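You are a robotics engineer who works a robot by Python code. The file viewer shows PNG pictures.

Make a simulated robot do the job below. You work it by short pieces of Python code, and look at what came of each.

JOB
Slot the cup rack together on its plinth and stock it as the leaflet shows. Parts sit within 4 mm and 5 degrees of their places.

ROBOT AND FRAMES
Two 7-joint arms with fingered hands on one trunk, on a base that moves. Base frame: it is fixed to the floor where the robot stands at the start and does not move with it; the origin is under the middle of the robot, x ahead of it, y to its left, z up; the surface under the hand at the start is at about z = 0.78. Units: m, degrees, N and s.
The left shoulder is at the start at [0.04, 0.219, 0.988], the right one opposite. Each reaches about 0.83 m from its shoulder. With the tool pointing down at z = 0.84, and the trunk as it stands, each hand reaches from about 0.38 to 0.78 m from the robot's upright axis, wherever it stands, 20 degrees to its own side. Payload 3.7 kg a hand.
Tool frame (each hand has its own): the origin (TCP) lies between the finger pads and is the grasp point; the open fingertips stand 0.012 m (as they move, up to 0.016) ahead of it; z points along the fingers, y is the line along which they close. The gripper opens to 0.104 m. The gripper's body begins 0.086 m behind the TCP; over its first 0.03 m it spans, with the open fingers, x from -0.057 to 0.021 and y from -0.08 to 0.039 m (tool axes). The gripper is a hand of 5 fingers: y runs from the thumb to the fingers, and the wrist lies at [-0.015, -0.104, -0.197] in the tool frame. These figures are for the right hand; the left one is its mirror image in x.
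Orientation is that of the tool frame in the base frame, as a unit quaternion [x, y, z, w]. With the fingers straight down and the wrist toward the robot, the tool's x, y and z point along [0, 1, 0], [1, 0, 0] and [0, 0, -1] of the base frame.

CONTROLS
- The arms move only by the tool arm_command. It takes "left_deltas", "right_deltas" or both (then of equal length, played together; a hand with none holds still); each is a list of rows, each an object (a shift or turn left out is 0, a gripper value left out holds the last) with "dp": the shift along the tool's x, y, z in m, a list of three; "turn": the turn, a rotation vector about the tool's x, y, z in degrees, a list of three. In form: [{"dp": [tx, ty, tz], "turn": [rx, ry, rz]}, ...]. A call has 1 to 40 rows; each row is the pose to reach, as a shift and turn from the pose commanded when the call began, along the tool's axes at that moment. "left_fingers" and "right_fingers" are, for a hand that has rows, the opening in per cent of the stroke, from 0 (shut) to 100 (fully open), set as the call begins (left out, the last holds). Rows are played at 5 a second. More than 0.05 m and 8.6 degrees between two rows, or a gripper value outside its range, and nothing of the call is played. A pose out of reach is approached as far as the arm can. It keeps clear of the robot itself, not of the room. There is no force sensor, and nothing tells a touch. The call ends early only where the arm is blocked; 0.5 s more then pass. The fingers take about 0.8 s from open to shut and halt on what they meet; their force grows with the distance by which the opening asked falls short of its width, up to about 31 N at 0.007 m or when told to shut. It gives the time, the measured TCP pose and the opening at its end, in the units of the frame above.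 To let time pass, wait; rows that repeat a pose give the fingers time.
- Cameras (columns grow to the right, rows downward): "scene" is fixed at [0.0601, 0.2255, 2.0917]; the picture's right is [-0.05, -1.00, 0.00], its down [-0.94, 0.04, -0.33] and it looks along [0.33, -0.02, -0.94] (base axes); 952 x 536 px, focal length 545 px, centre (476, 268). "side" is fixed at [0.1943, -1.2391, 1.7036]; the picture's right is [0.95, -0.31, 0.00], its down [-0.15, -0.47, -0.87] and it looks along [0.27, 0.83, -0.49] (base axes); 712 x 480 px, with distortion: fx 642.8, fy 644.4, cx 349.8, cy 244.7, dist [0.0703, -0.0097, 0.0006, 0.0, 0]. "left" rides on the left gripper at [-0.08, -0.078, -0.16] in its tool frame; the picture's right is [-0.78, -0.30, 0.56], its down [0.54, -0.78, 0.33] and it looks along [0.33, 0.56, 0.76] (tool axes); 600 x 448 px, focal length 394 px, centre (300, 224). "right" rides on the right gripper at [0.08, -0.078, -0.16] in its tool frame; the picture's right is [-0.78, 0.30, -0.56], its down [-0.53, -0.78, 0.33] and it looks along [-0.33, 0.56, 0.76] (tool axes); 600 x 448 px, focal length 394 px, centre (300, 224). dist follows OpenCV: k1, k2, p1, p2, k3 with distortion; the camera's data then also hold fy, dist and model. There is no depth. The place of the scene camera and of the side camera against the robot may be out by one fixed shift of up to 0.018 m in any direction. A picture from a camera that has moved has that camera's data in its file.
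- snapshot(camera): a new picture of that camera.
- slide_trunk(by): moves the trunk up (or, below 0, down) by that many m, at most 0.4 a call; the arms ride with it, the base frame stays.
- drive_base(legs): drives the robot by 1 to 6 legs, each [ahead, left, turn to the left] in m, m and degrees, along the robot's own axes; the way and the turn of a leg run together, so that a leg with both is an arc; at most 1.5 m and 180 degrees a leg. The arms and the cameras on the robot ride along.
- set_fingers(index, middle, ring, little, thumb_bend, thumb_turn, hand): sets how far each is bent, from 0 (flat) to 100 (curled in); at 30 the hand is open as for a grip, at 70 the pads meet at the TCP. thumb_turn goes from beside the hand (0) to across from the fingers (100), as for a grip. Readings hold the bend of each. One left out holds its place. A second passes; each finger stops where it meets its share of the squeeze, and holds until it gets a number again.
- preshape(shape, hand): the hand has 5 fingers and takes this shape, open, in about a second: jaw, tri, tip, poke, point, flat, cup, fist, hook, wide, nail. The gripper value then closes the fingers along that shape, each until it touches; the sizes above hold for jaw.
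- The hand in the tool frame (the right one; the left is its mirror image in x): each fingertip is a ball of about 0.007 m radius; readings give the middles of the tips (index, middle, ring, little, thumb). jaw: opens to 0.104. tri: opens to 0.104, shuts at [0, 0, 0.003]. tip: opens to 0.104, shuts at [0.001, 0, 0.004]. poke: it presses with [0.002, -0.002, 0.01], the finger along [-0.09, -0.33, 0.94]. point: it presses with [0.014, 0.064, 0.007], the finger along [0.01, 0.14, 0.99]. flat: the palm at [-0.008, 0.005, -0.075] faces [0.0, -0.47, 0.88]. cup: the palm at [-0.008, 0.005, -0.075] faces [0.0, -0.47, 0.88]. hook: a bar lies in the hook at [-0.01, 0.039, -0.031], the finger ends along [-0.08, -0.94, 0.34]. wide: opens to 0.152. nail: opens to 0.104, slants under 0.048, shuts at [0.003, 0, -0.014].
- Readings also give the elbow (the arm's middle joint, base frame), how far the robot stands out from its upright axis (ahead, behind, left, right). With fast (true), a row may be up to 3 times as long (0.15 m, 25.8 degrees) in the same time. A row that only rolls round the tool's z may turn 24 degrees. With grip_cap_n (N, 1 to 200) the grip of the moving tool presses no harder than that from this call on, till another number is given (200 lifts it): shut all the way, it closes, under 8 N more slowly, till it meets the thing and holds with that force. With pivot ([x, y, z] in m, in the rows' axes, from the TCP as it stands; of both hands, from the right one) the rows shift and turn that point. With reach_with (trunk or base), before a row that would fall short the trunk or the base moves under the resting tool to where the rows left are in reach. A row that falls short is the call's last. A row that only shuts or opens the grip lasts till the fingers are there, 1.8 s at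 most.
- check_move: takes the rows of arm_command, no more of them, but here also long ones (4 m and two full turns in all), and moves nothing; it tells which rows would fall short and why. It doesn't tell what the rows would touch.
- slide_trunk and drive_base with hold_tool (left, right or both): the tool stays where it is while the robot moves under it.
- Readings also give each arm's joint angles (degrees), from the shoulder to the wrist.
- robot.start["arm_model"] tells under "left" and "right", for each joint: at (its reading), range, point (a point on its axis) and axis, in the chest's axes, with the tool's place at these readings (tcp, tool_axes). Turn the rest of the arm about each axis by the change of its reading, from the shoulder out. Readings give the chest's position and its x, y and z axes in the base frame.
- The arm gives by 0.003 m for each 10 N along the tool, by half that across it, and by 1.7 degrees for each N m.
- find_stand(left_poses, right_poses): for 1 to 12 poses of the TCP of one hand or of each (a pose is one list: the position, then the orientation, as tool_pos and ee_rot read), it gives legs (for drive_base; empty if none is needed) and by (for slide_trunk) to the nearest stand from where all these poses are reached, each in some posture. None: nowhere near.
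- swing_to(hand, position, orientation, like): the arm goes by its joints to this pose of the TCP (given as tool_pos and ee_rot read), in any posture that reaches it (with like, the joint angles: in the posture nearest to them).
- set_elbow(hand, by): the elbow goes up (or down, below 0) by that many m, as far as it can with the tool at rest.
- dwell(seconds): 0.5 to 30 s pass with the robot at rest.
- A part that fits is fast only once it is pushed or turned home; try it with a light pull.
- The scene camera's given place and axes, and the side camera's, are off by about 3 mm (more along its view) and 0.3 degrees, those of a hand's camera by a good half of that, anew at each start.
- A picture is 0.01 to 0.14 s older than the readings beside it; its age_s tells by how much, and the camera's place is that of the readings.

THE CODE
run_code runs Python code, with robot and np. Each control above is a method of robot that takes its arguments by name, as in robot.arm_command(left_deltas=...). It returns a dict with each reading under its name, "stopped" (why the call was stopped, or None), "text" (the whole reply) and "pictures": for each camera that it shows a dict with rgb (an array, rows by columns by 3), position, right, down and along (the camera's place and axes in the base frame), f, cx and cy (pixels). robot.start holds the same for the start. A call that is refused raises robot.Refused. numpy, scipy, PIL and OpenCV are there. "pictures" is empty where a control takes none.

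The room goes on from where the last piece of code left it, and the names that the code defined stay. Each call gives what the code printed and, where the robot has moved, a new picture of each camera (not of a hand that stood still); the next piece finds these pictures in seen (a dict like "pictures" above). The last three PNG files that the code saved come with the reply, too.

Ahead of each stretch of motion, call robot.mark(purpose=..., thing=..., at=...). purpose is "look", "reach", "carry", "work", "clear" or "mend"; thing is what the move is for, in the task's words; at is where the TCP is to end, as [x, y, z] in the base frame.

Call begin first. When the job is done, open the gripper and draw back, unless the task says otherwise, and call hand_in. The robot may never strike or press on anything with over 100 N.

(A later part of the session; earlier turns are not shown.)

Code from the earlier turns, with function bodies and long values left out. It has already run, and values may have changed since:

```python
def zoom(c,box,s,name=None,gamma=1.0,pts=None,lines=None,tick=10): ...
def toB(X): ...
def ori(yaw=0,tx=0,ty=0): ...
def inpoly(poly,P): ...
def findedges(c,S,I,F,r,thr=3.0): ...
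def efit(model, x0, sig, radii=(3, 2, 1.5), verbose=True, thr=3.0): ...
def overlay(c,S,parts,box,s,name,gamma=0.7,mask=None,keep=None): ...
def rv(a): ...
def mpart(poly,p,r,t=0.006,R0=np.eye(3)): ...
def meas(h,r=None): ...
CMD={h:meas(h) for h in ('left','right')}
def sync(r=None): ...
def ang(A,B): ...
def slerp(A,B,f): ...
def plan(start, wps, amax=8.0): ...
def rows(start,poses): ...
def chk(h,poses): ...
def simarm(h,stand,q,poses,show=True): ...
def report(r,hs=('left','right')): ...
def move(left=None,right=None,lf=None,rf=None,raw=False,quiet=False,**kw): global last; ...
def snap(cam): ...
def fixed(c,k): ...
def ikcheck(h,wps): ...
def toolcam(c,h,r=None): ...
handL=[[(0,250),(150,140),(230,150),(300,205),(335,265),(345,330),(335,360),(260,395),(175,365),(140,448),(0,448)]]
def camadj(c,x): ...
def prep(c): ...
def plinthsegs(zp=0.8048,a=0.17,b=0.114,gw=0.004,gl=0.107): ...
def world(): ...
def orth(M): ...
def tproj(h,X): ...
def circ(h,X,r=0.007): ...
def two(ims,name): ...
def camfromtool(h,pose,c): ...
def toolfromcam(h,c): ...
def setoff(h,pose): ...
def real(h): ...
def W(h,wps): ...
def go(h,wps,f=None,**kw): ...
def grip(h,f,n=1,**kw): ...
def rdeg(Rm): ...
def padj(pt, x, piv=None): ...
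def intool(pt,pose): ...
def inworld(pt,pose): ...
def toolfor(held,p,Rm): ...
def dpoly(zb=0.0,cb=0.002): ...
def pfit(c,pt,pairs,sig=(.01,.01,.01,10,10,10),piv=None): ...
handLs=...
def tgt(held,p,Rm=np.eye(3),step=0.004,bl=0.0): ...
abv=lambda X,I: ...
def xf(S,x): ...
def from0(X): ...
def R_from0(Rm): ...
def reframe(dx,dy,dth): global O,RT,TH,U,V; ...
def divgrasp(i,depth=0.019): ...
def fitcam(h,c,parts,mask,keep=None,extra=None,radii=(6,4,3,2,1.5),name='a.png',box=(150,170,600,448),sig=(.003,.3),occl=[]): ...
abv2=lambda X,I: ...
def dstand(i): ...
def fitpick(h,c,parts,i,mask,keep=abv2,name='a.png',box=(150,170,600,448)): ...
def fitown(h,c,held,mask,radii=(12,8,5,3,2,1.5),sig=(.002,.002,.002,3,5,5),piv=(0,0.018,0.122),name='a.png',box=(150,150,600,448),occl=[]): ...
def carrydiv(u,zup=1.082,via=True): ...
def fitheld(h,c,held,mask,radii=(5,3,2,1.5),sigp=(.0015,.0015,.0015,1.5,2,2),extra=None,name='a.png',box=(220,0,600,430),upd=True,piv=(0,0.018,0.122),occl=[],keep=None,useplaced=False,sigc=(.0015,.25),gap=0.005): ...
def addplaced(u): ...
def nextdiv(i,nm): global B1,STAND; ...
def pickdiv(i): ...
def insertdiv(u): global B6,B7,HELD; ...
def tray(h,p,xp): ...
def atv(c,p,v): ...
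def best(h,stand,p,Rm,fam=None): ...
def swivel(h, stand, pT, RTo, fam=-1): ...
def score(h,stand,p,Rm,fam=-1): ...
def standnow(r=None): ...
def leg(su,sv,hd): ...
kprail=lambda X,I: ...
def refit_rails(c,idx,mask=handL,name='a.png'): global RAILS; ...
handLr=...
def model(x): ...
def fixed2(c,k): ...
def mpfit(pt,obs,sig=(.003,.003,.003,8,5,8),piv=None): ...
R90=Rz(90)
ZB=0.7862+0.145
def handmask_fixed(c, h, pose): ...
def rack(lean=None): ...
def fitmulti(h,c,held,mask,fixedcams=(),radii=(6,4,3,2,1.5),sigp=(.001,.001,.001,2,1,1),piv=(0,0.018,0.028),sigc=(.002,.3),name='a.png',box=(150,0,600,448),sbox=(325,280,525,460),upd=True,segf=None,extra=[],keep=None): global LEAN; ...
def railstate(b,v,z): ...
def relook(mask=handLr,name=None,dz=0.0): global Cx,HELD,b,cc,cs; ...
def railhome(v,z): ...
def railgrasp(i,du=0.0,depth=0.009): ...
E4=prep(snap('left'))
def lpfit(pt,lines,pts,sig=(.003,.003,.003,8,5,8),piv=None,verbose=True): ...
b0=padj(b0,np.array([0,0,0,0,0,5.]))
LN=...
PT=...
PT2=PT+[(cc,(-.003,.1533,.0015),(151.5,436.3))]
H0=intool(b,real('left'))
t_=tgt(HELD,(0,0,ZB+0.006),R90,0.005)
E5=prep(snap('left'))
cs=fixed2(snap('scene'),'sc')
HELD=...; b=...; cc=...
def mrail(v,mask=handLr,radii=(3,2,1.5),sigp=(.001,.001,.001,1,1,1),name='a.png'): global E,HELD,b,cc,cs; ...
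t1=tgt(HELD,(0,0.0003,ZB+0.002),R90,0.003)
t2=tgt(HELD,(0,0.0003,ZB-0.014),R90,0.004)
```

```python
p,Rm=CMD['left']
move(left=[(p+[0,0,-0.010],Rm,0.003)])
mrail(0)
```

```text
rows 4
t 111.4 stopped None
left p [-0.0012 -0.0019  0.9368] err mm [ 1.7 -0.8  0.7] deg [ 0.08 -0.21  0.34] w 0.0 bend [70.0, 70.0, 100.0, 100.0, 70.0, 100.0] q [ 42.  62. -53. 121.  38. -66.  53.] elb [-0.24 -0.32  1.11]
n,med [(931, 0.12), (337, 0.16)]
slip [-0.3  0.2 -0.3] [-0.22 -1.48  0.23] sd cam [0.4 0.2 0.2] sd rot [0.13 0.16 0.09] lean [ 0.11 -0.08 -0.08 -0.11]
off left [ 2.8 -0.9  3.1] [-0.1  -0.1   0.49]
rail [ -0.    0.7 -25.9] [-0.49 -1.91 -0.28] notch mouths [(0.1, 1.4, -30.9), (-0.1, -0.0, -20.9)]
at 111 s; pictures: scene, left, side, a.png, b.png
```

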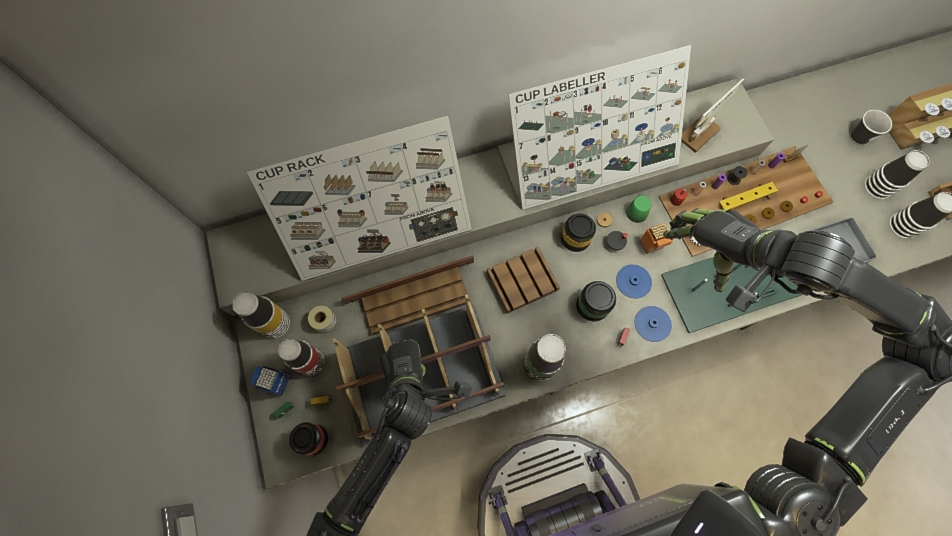

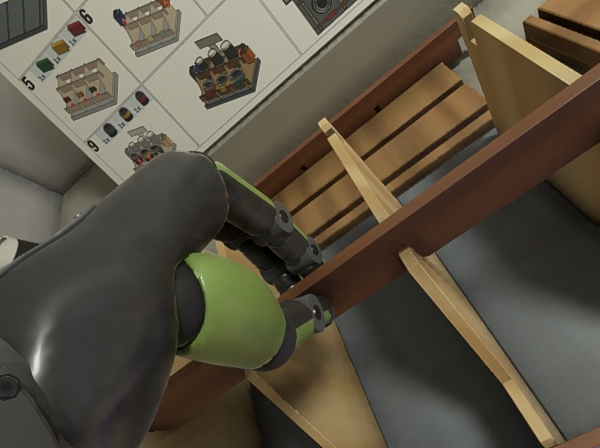

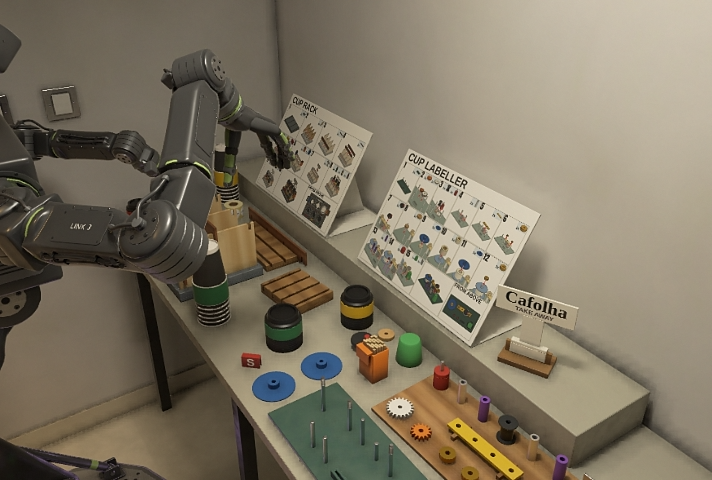

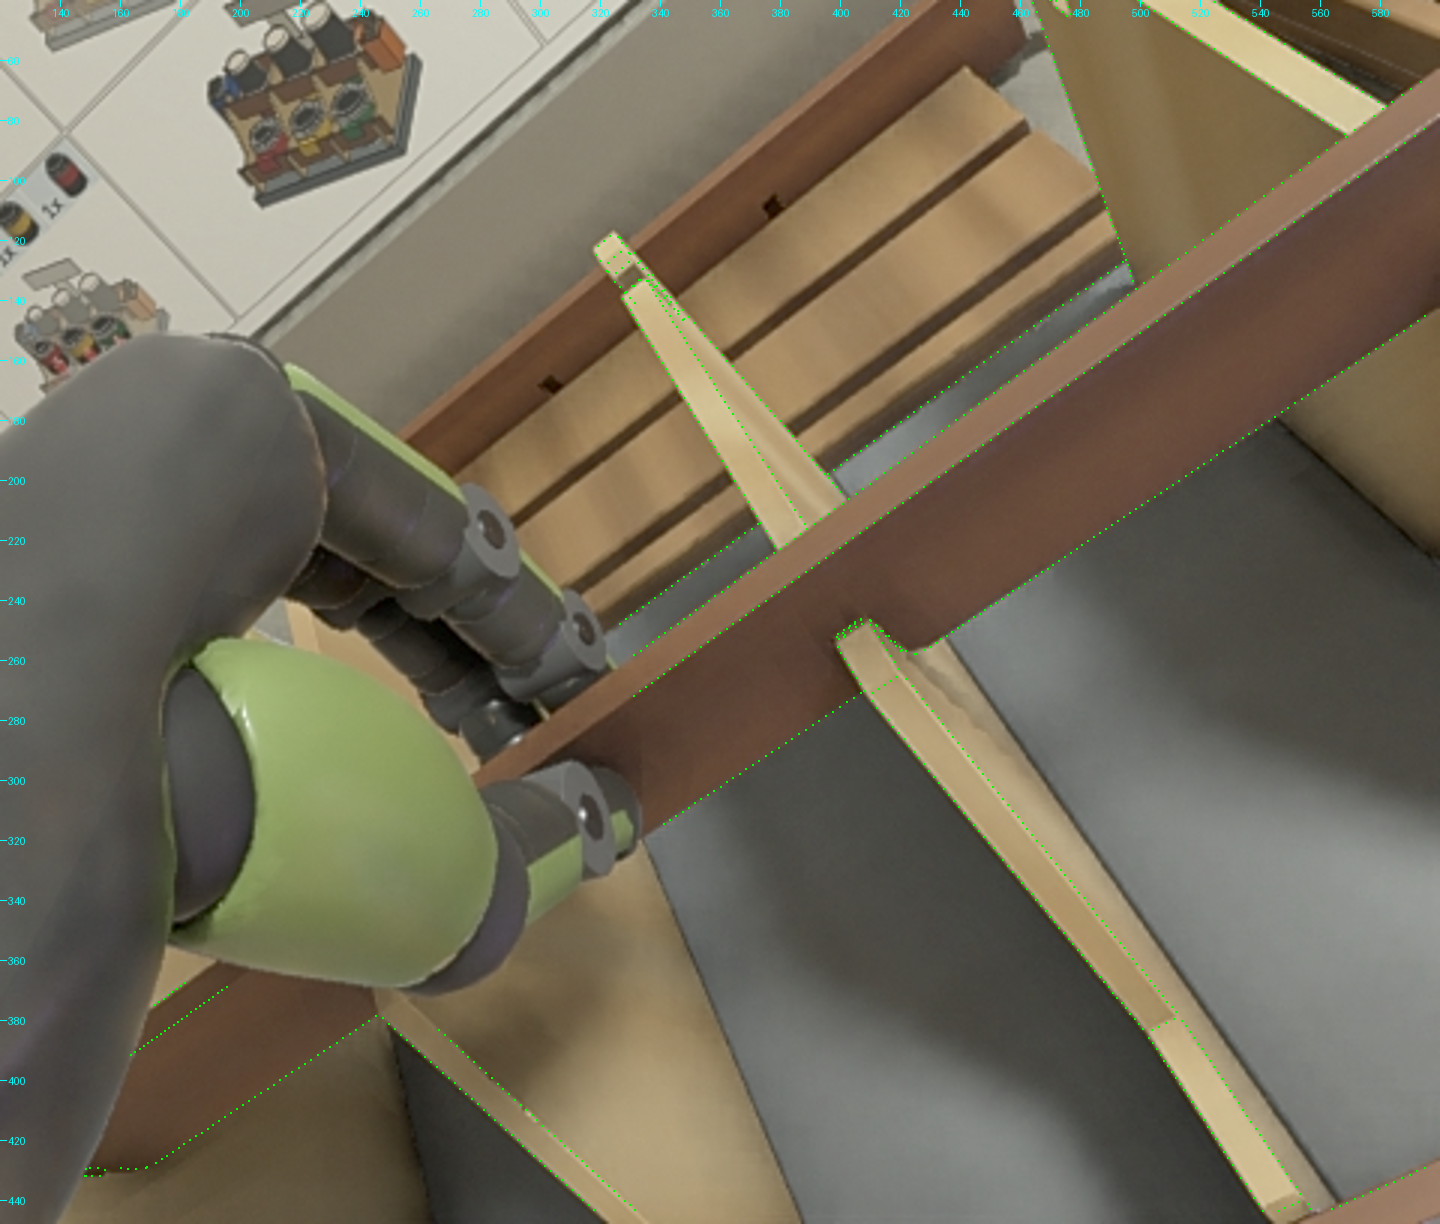

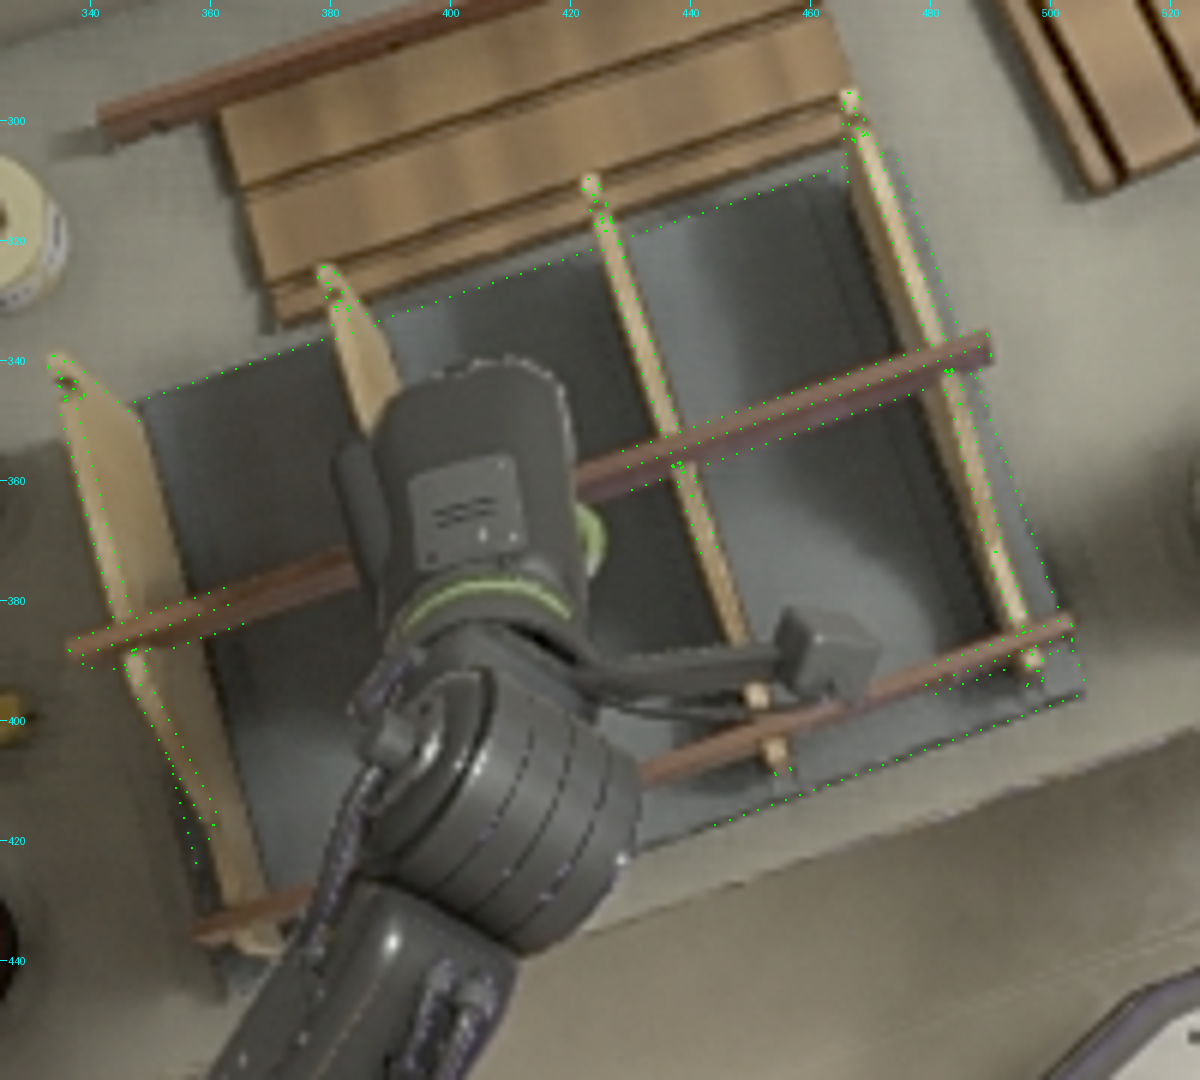

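```python
p,Rm=CMD['left']
move(left=[(p+[0.0008,0,-0.001],rv((0,1.8,0))@Rm),(p+[0.001,0,-0.003],rv((0,3.2,0))@Rm),(p+[0.001,0,-0.003],rv((0,3.2,0))@Rm)],raw=True)
E=prep(snap('left')); cs=fixed2(snap('scene'),'sc')
zoom(E,(120,0,600,448),3,'a.png',0.7,tick=20)
H1=HELD
best=[]
for dr in (0,-1.5,-3):
    bb=padj(inworld(H1,real('left')),np.array([0,0,0,0,dr,0]),(0,0,.03))
    h_,b_,c_=fitmulti('left',E,intool(bb,real('left')),handLr,[(cs,[])],radii=(4,3,2,1.5),sigp=(.001,.001,.001,1,1.5,1),piv=(0,0,.03),name=None,upd=False); railstate(b_,0,ZB)
```

```text
rows 3
t 112.1 stopped None
left p [-0.0003 -0.0007  0.9359] err mm [1.6 0.4 2.8] deg [0.24 0.04 0.15] w 0.0 bend [70.0, 70.0, 100.0, 100.0, 70.0, 100.0] q [ 43.  60. -54. 121.  35. -70.  52.] elb [-0.24 -0.31  1.1 ]
n,med [(702, 0.16), (331, 0.16)]
slip [-0.2  0.2  1.7] [-1.29  2.64  1.56] sd cam [0.4 0.2 0.2] sd rot [0.24 0.19 0.12] lean [0.54 0.31 0.31 0.29]
rail [ -2.2   0.8 -25.2] [-1.55  3.68  0.97] notch mouths [(-1.9, -1.6, -15.5), (-2.5, 3.3, -34.8)]
n,med [(940, 0.11), (330, 0.15)]
slip [-0.8  0.3 -0.2] [-0.47 -1.67  0.38] sd cam [0.4 0.2 0.2] sd rot [0.13 0.15 0.1 ] lean [0.51 0.32 0.31 0.3 ]
rail [  0.3   1.4 -27.1] [-0.73 -2.11 -0.23] notch mouths [(0.4, 1.9, -32.6), (0.2, 0.8, -21.6)]
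n,med [(938, 0.11), (330, 0.15)]
slip [-0.9  0.3 -0.3] [-0.48 -0.21  0.35] sd cam [0.4 0.2 0.2] sd rot [0.13 0.15 0.1 ] lean [0.51 0.32 0.31 0.3 ]
rail [  0.3   1.4 -27.2] [-0.74 -2.15 -0.25] notch mouths [(0.4, 2.0, -32.8), (0.1, 0.8, -21.5)]
at 112 s; pictures: scene, left, side, a.png
```

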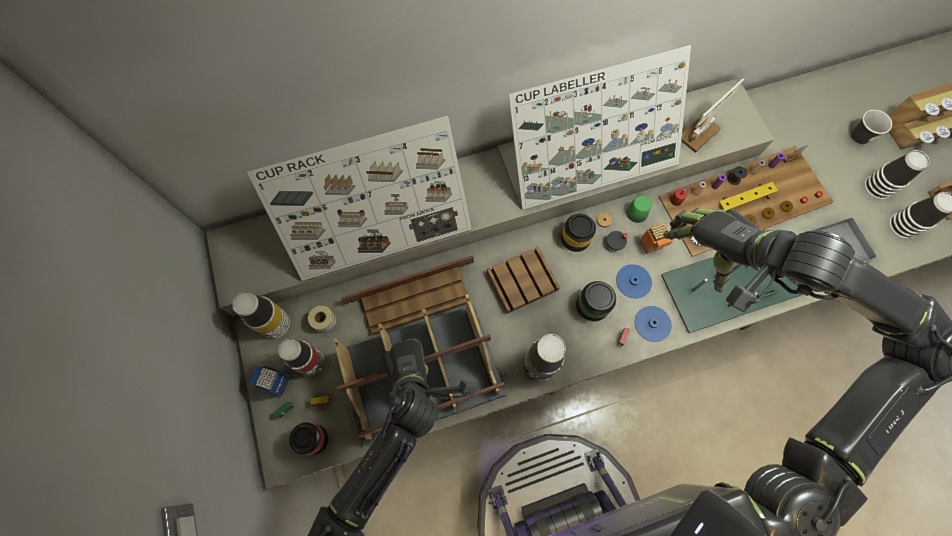

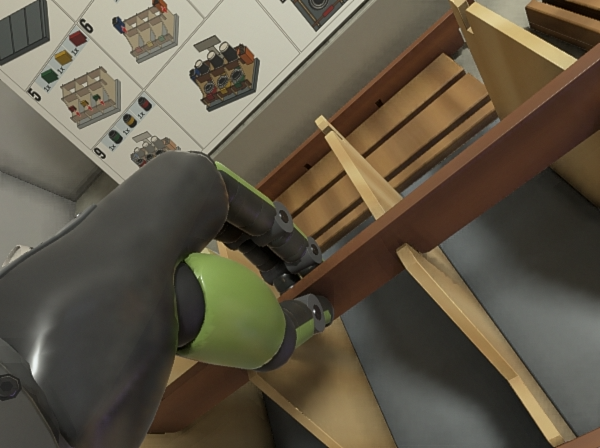

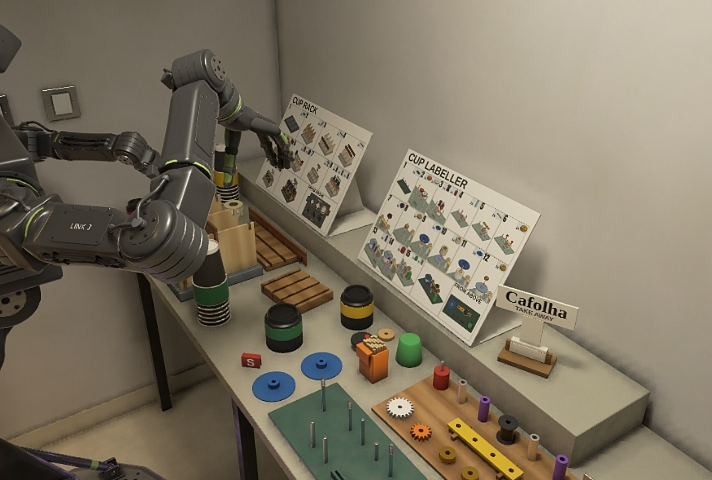

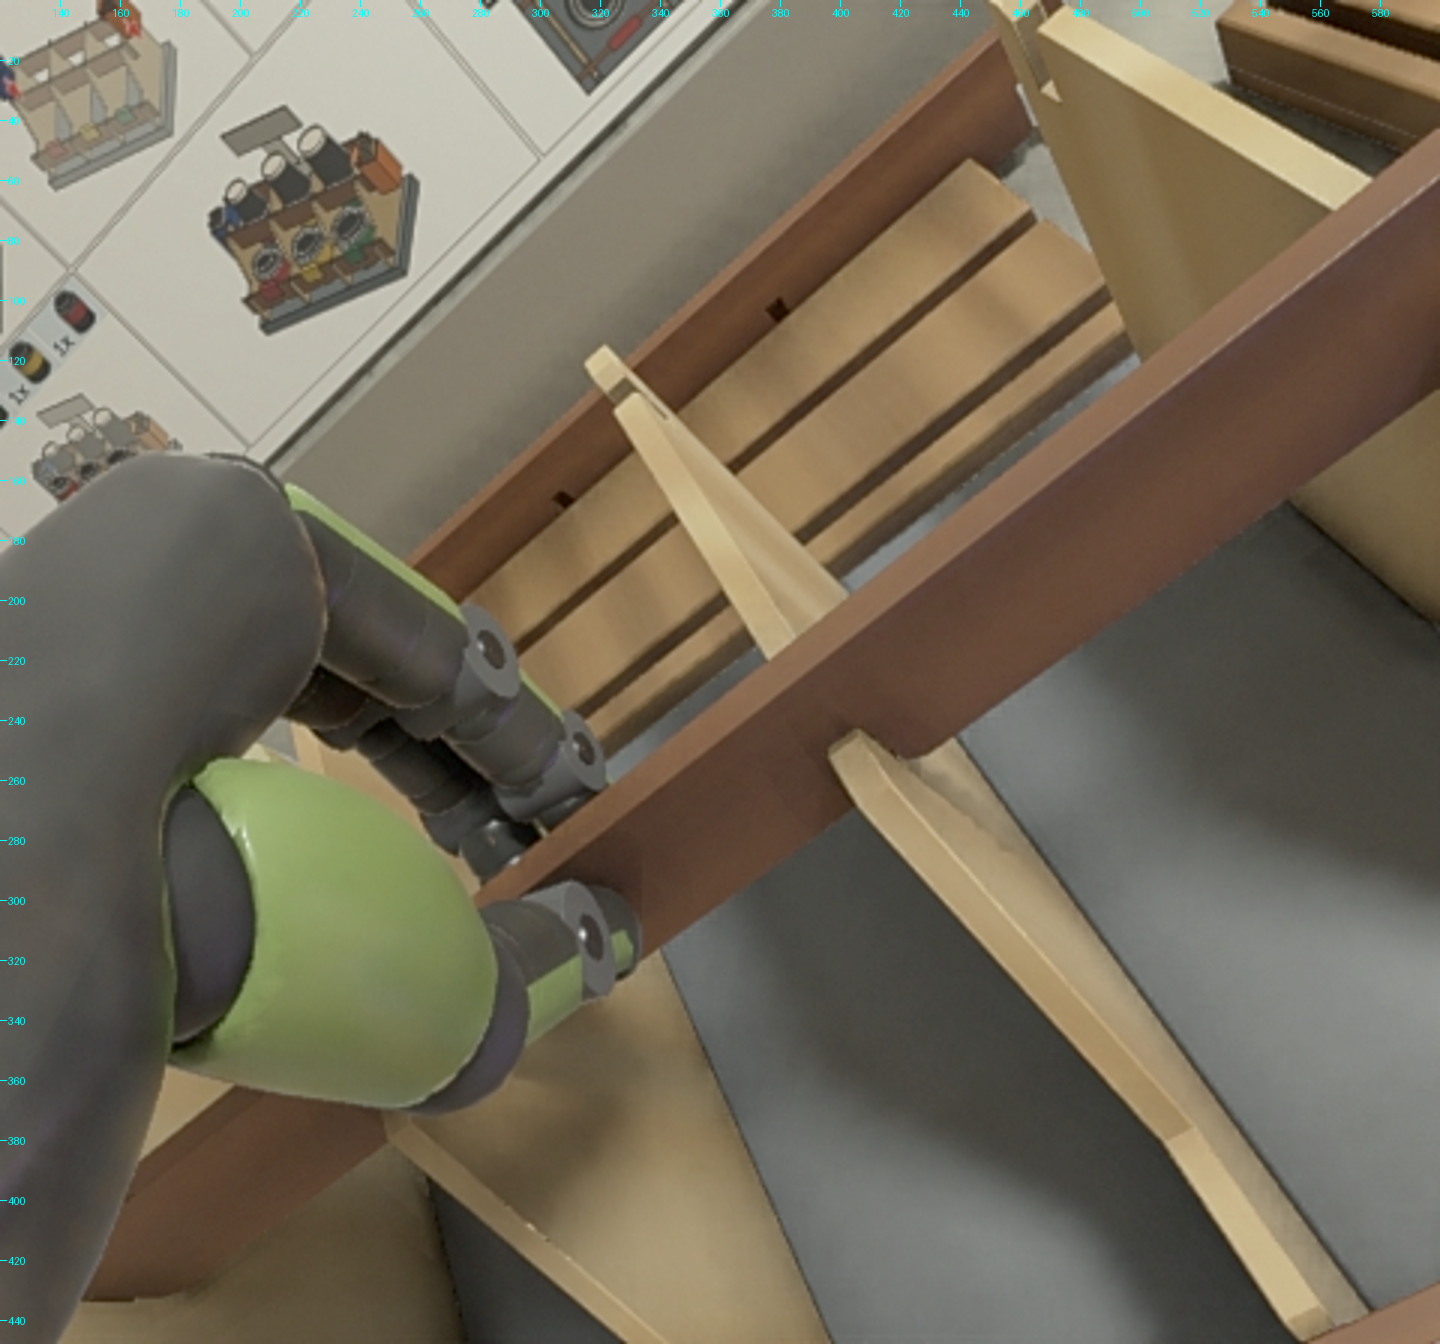

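```python
robot.mark(purpose='clear',thing='middle rail',at=list(toB(real('left')[0])))
grip('left',16,2)
E=prep(snap('left')); cs=fixed2(snap('scene'),'sc')
for dr,dz in ((0,0),(2.1,-0.013)):
    bb=padj(b_,np.array([0,0,dz,0,dr,0]),(0,0,.03))
    h2,b2,c2=fitmulti('left',E,intool(bb,real('left')),handL,[(cs,[])],radii=(5,3,2,1.5),sigp=(.001,.001,.002,1,1.5,1),piv=(0,0,.03),name=None,upd=False); railstate(b2,0,ZB)
zoom(E,(120,0,600,448),3,'a.png',0.7,tick=20)
```

```text
rows 2
t 113.7 stopped None
left p [-0.0002 -0.0026  0.9344] err mm [ 1.7 -1.5  1.3] deg [0.18 0.13 0.15] w 0.0164 bend [63.0, 63.0, 95.0, 97.0, 63.0, 100.0] q [ 43.  60. -54. 121.  35. -70.  52.] elb [-0.24 -0.31  1.1 ]
n,med [(937, 0.14), (334, 0.25)]
slip [-0.9 -0.3 -1.2] [-0.46 -1.69  0.35] sd cam [0.4 0.2 0.2] sd rot [0.13 0.13 0.09] lean [-0.79 -1.1  -1.1  -1.11]
rail [  1.    1.  -27.4] [-1.17 -3.41 -0.13] notch mouths [(1.3, 1.2, -36.4), (0.7, 0.7, -18.5)]
n,med [(734, 0.19), (336, 0.22)]
slip [-1.7  0.7  5.5] [-0.26  0.38  1.29] sd cam [0.4 0.2 0.2] sd rot [0.3  0.17 0.1 ] lean [-0.78 -1.09 -1.09 -1.1 ]
rail [ -2.    2.1 -33.8] [-0.97  0.78  0.82] notch mouths [(-1.9, -0.1, -31.8), (-2.0, 4.2, -35.9)]
at 114 s; pictures: scene, left, side, a.png
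```

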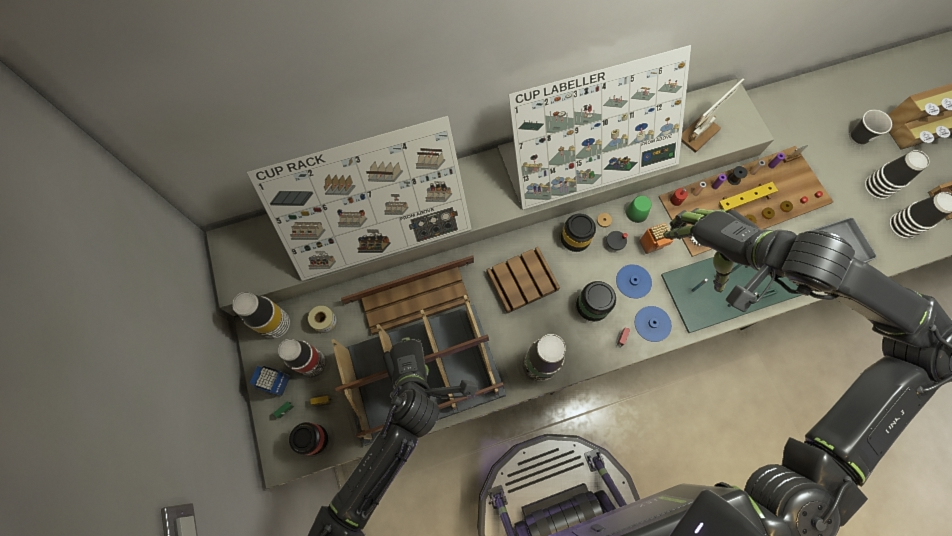

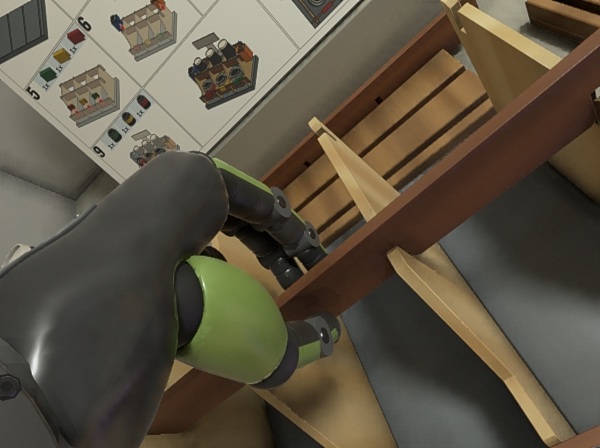

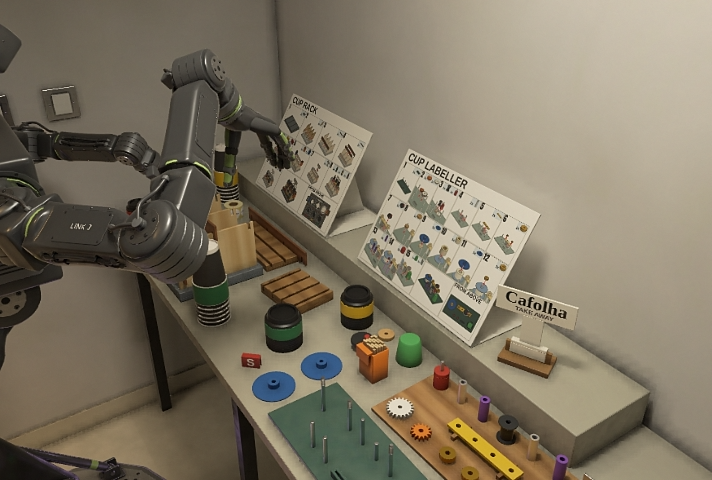

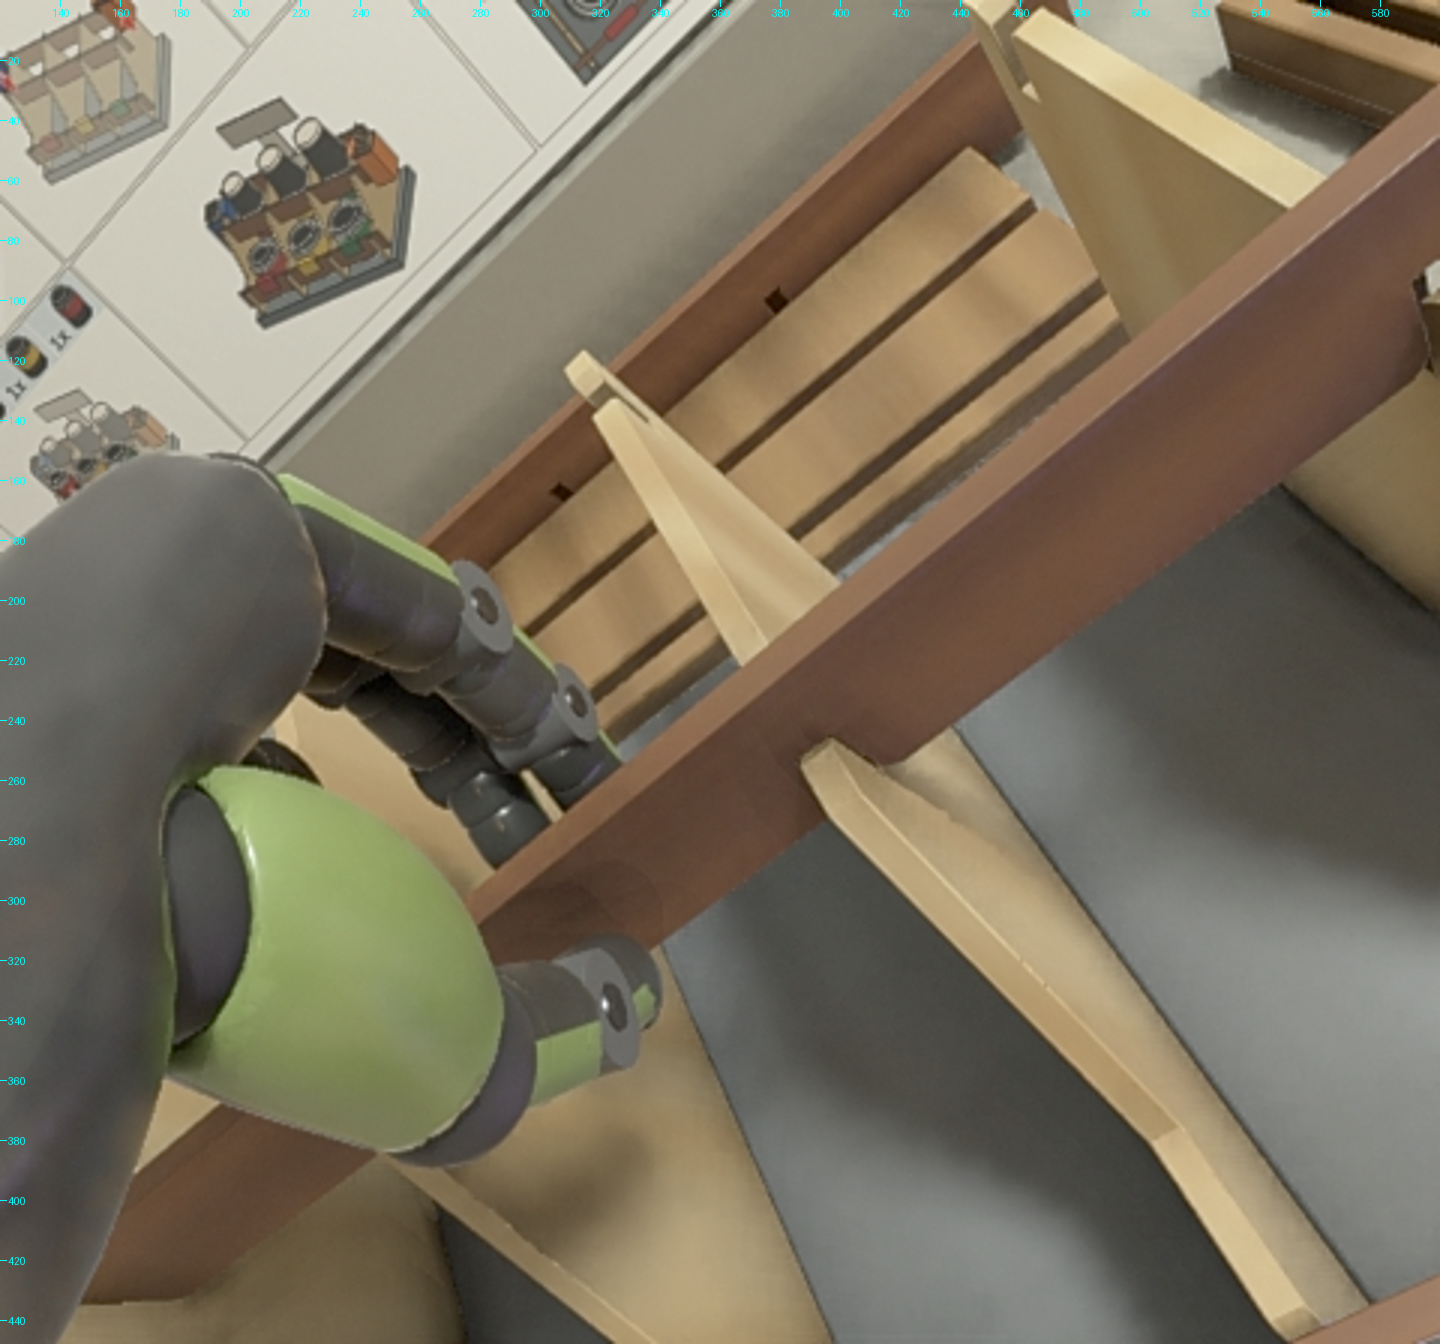

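```python
robot.mark(purpose='mend',thing='middle rail',at=list(toB((0.108,0,ZB+0.018))))
go('left',[((0.012,0,0.972),ori(0),0.02)])
go('left',[((0.108,0,0.974),ori(0),0.04,0.01),((0.108,0,0.963),ori(0),0.008,0),((0.108,0,ZB+0.020),ori(0),0.004)],f=0)
E=prep(snap('left')); cs=fixed2(snap('scene'),'sc')
for dr,dz in ((0,0),(3.4,0),(3.4,-0.013)):
    bb=padj(b2 if False else dict(railhome(0,ZB),p=np.array([0,0,ZB-0.027])),np.array([0,0,dz,0,dr-3.4,0]),(0,0,.03))
    h3,b3,c3=fitmulti('left',E,intool(bb,real('left')),handLs,[(cs,[])],radii=(6,4,3,2,1.5),sigp=(.001,.001,.003,1,1.5,1),piv=(0,0,.03),name=None,upd=False); railstate(b3,0,ZB)
zoom(E,(120,0,600,448),3,'a.png',0.7,tick=20)
```

```text
rows 3
t 114.7 stopped None
left p [ 0.01   -0.0011  0.9697] err mm [ 0.7 -2.   0.8] deg [ 0.42  0.15 -0.21] w 0.0164 bend [63.0, 63.0, 95.0, 96.0, 63.0, 100.0] q [ 49.  57. -52. 121.  43. -80.  53.] elb [-0.23 -0.29  1.11]
rows 9
t 117.0 stopped None
left p [0.1076 0.0009 0.9479] err mm [ 2.4  0.1 -0.2] deg [0.33 0.08 0.2 ] w 0.0 bend [71.0, 72.0, 100.0, 100.0, 74.0, 100.0] q [ 52.  40. -59. 119.  32. -90.  62.] elb [-0.16 -0.23  1.07]
n,med [(559, 0.4), (244, 0.15)]
slip [-0.1 -1.6  0.3] [-1.13 -0.88 -0.53] sd cam [0.7 0.3 0.3] sd rot [0.44 0.38 0.15] lean [-0.04 -0.26 -0.19 -0.52]
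rail [  1.   -1.1 -27.1] [-0.74 -3.7  -0.3 ] notch mouths [(1.4, -0.4, -36.8), (0.7, -1.8, -17.4)]
n,med [(572, 0.36), (244, 0.13)]
slip [ 0.6 -1.9  1.4] [-0.92 -0.46  0.21] sd cam [0.7 0.3 0.3] sd rot [0.38 0.35 0.16] lean [-0.02 -0.22 -0.26 -0.53]
rail [ -0.2  -1.5 -26.1] [-0.48  0.11  0.42] notch mouths [(-0.2, -2.6, -25.8), (-0.2, -0.4, -26.4)]
n,med [(659, 0.29), (240, 0.15)]
slip [-0.1  1.  -5. ] [-0.44 -0.39  0.24] sd cam [0.7 0.4 0.3] sd rot [0.2  0.3  0.12] lean [-0.03 -0.24 -0.02 -0.46]
rail [ -1.2   2.4 -45.6] [-0.11  0.21  0.4 ] notch mouths [(-1.2, 1.3, -45.1), (-1.2, 3.4, -46.2)]
at 119 s; pictures: scene, left, side, a.png
```

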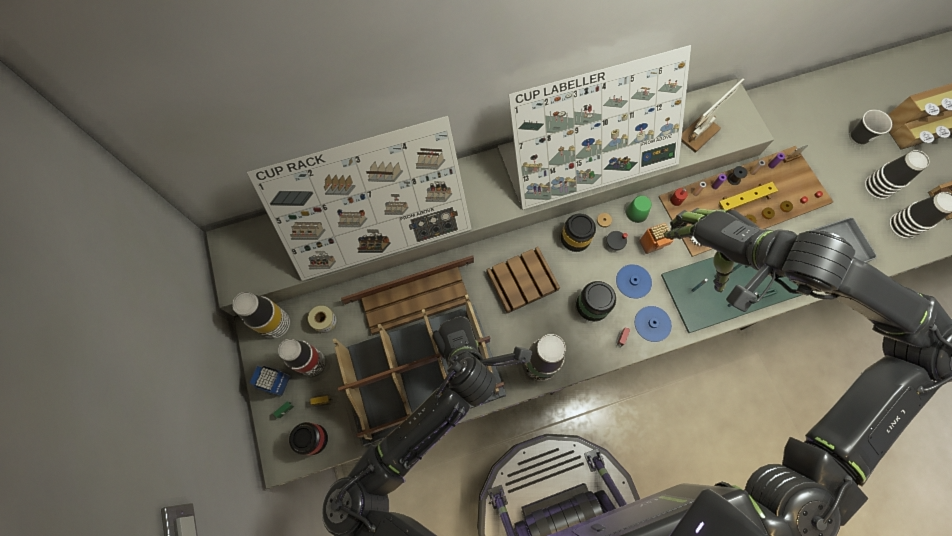

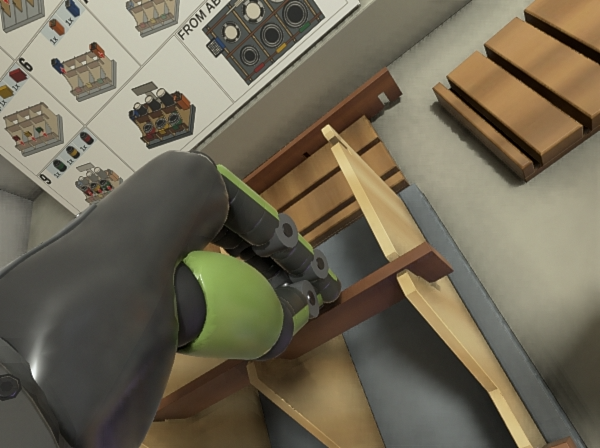

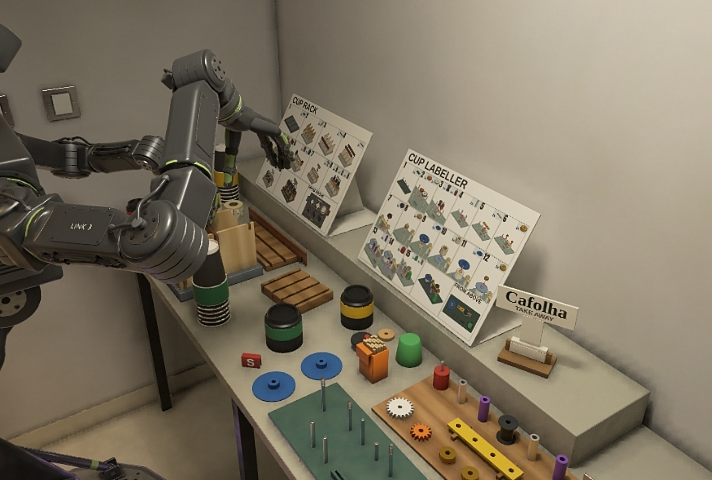

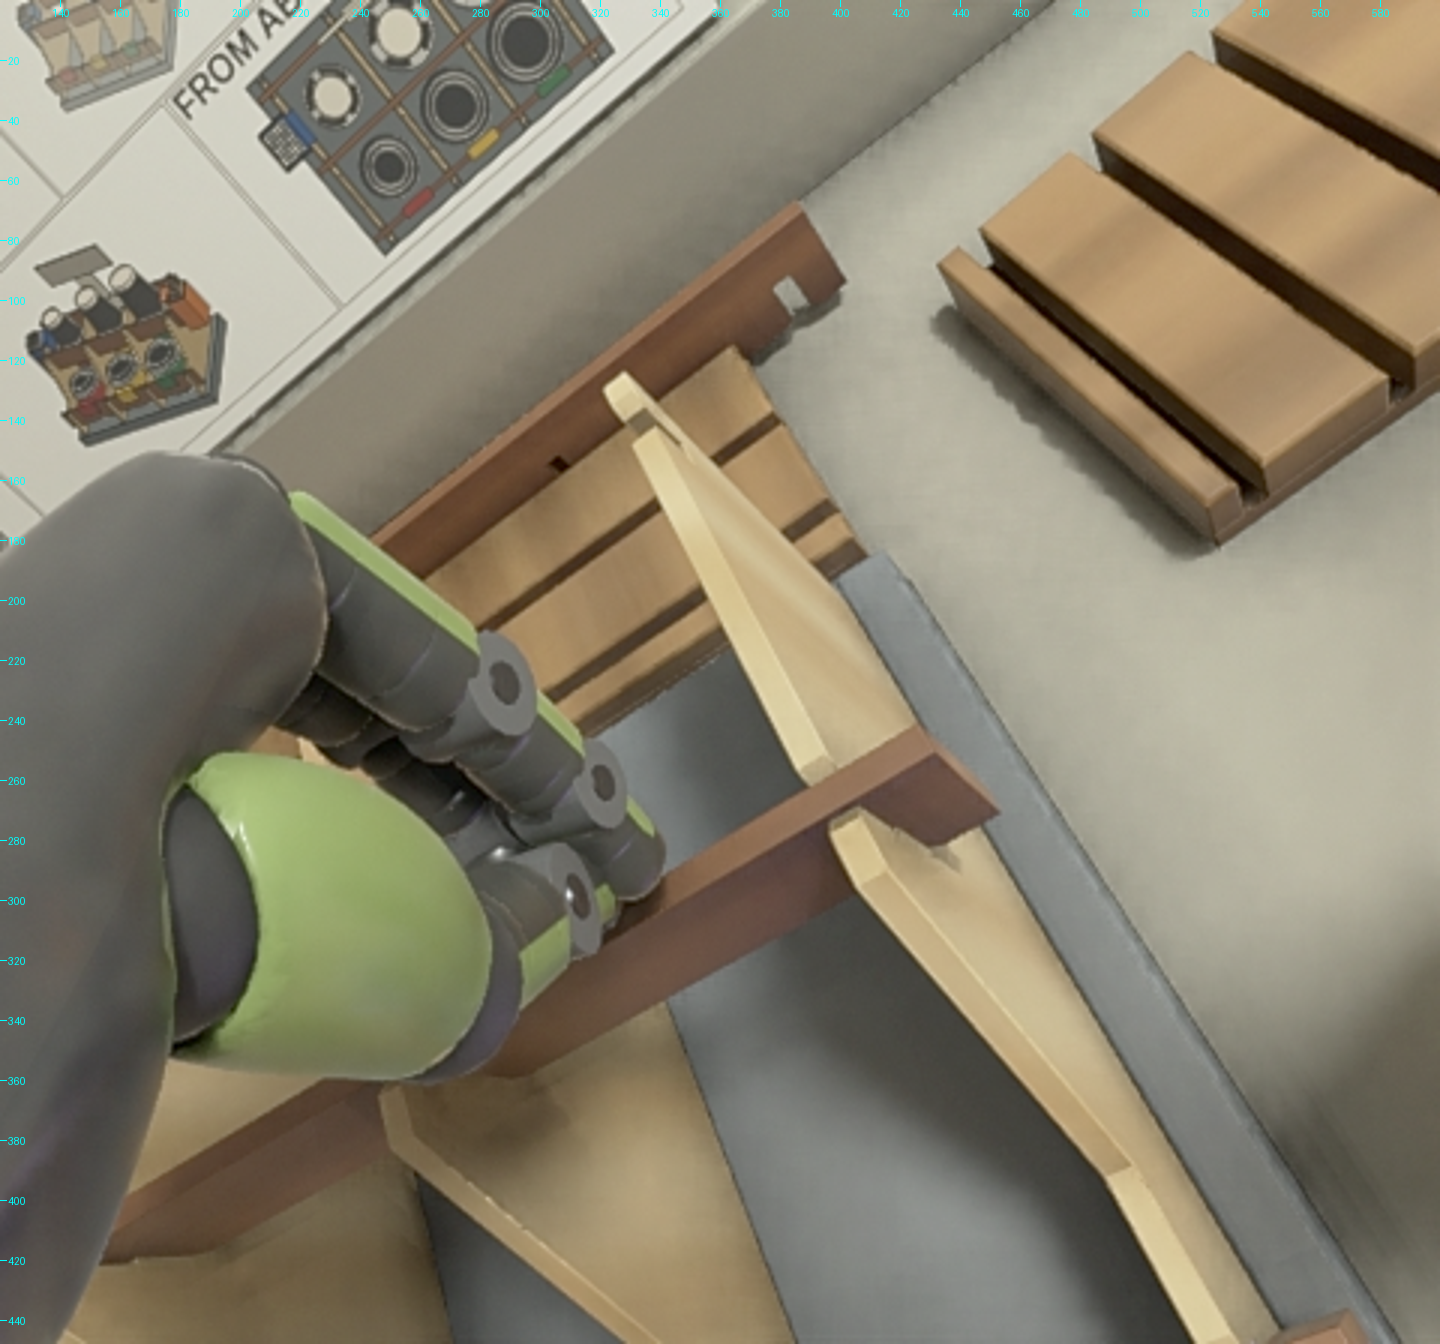

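```python
LEAN=np.zeros(4)
bb=railhome(0,ZB)
for it in range(2):
    h3,b3,c3=fitmulti('left',E,intool(bb,real('left')),handLs,[(cs,[])],radii=(6,4,3,2,1.5) if it==0 else (3,2,1.5),sigp=(.002,.002,.003,1,1,1),piv=(0,0,.03),name='a.png',box=(120,40,600,448),upd=True); railstate(b3,0,ZB)
```

```text
n,med [(652, 0.26), (241, 0.15)]
slip [-0.   0.7 -4.3] [-0.35 -0.27  0.3 ] sd cam [0.7 0.3 0.3] sd rot [0.2  0.29 0.12] lean [-0.05 -0.23  0.19 -0.49]
off left [2.1 1.4 1.3] [0.   0.46 0.68]
rail [ -1.2   2.6 -45. ] [-0.25  0.29  0.49] notch mouths [(-1.2, 1.3, -44.2), (-1.2, 3.9, -45.8)]
n,med [(655, 0.25), (241, 0.14)]
slip [-1.   2.4 -4.3] [-0.15  0.24  0.47] sd cam [0.7 0.3 0.3] sd rot [0.2  0.29 0.12] lean [-0.07 -0.27  0.27 -0.42]
off left [2.3 1.5 1.3] [-0.    0.54  0.7 ]
rail [ -1.    2.4 -44.2] [-0.16  0.32  0.49] notch mouths [(-1.0, 1.1, -43.4), (-1.0, 3.6, -45.1)]
at 119 s; pictures: a.png, b.png
```

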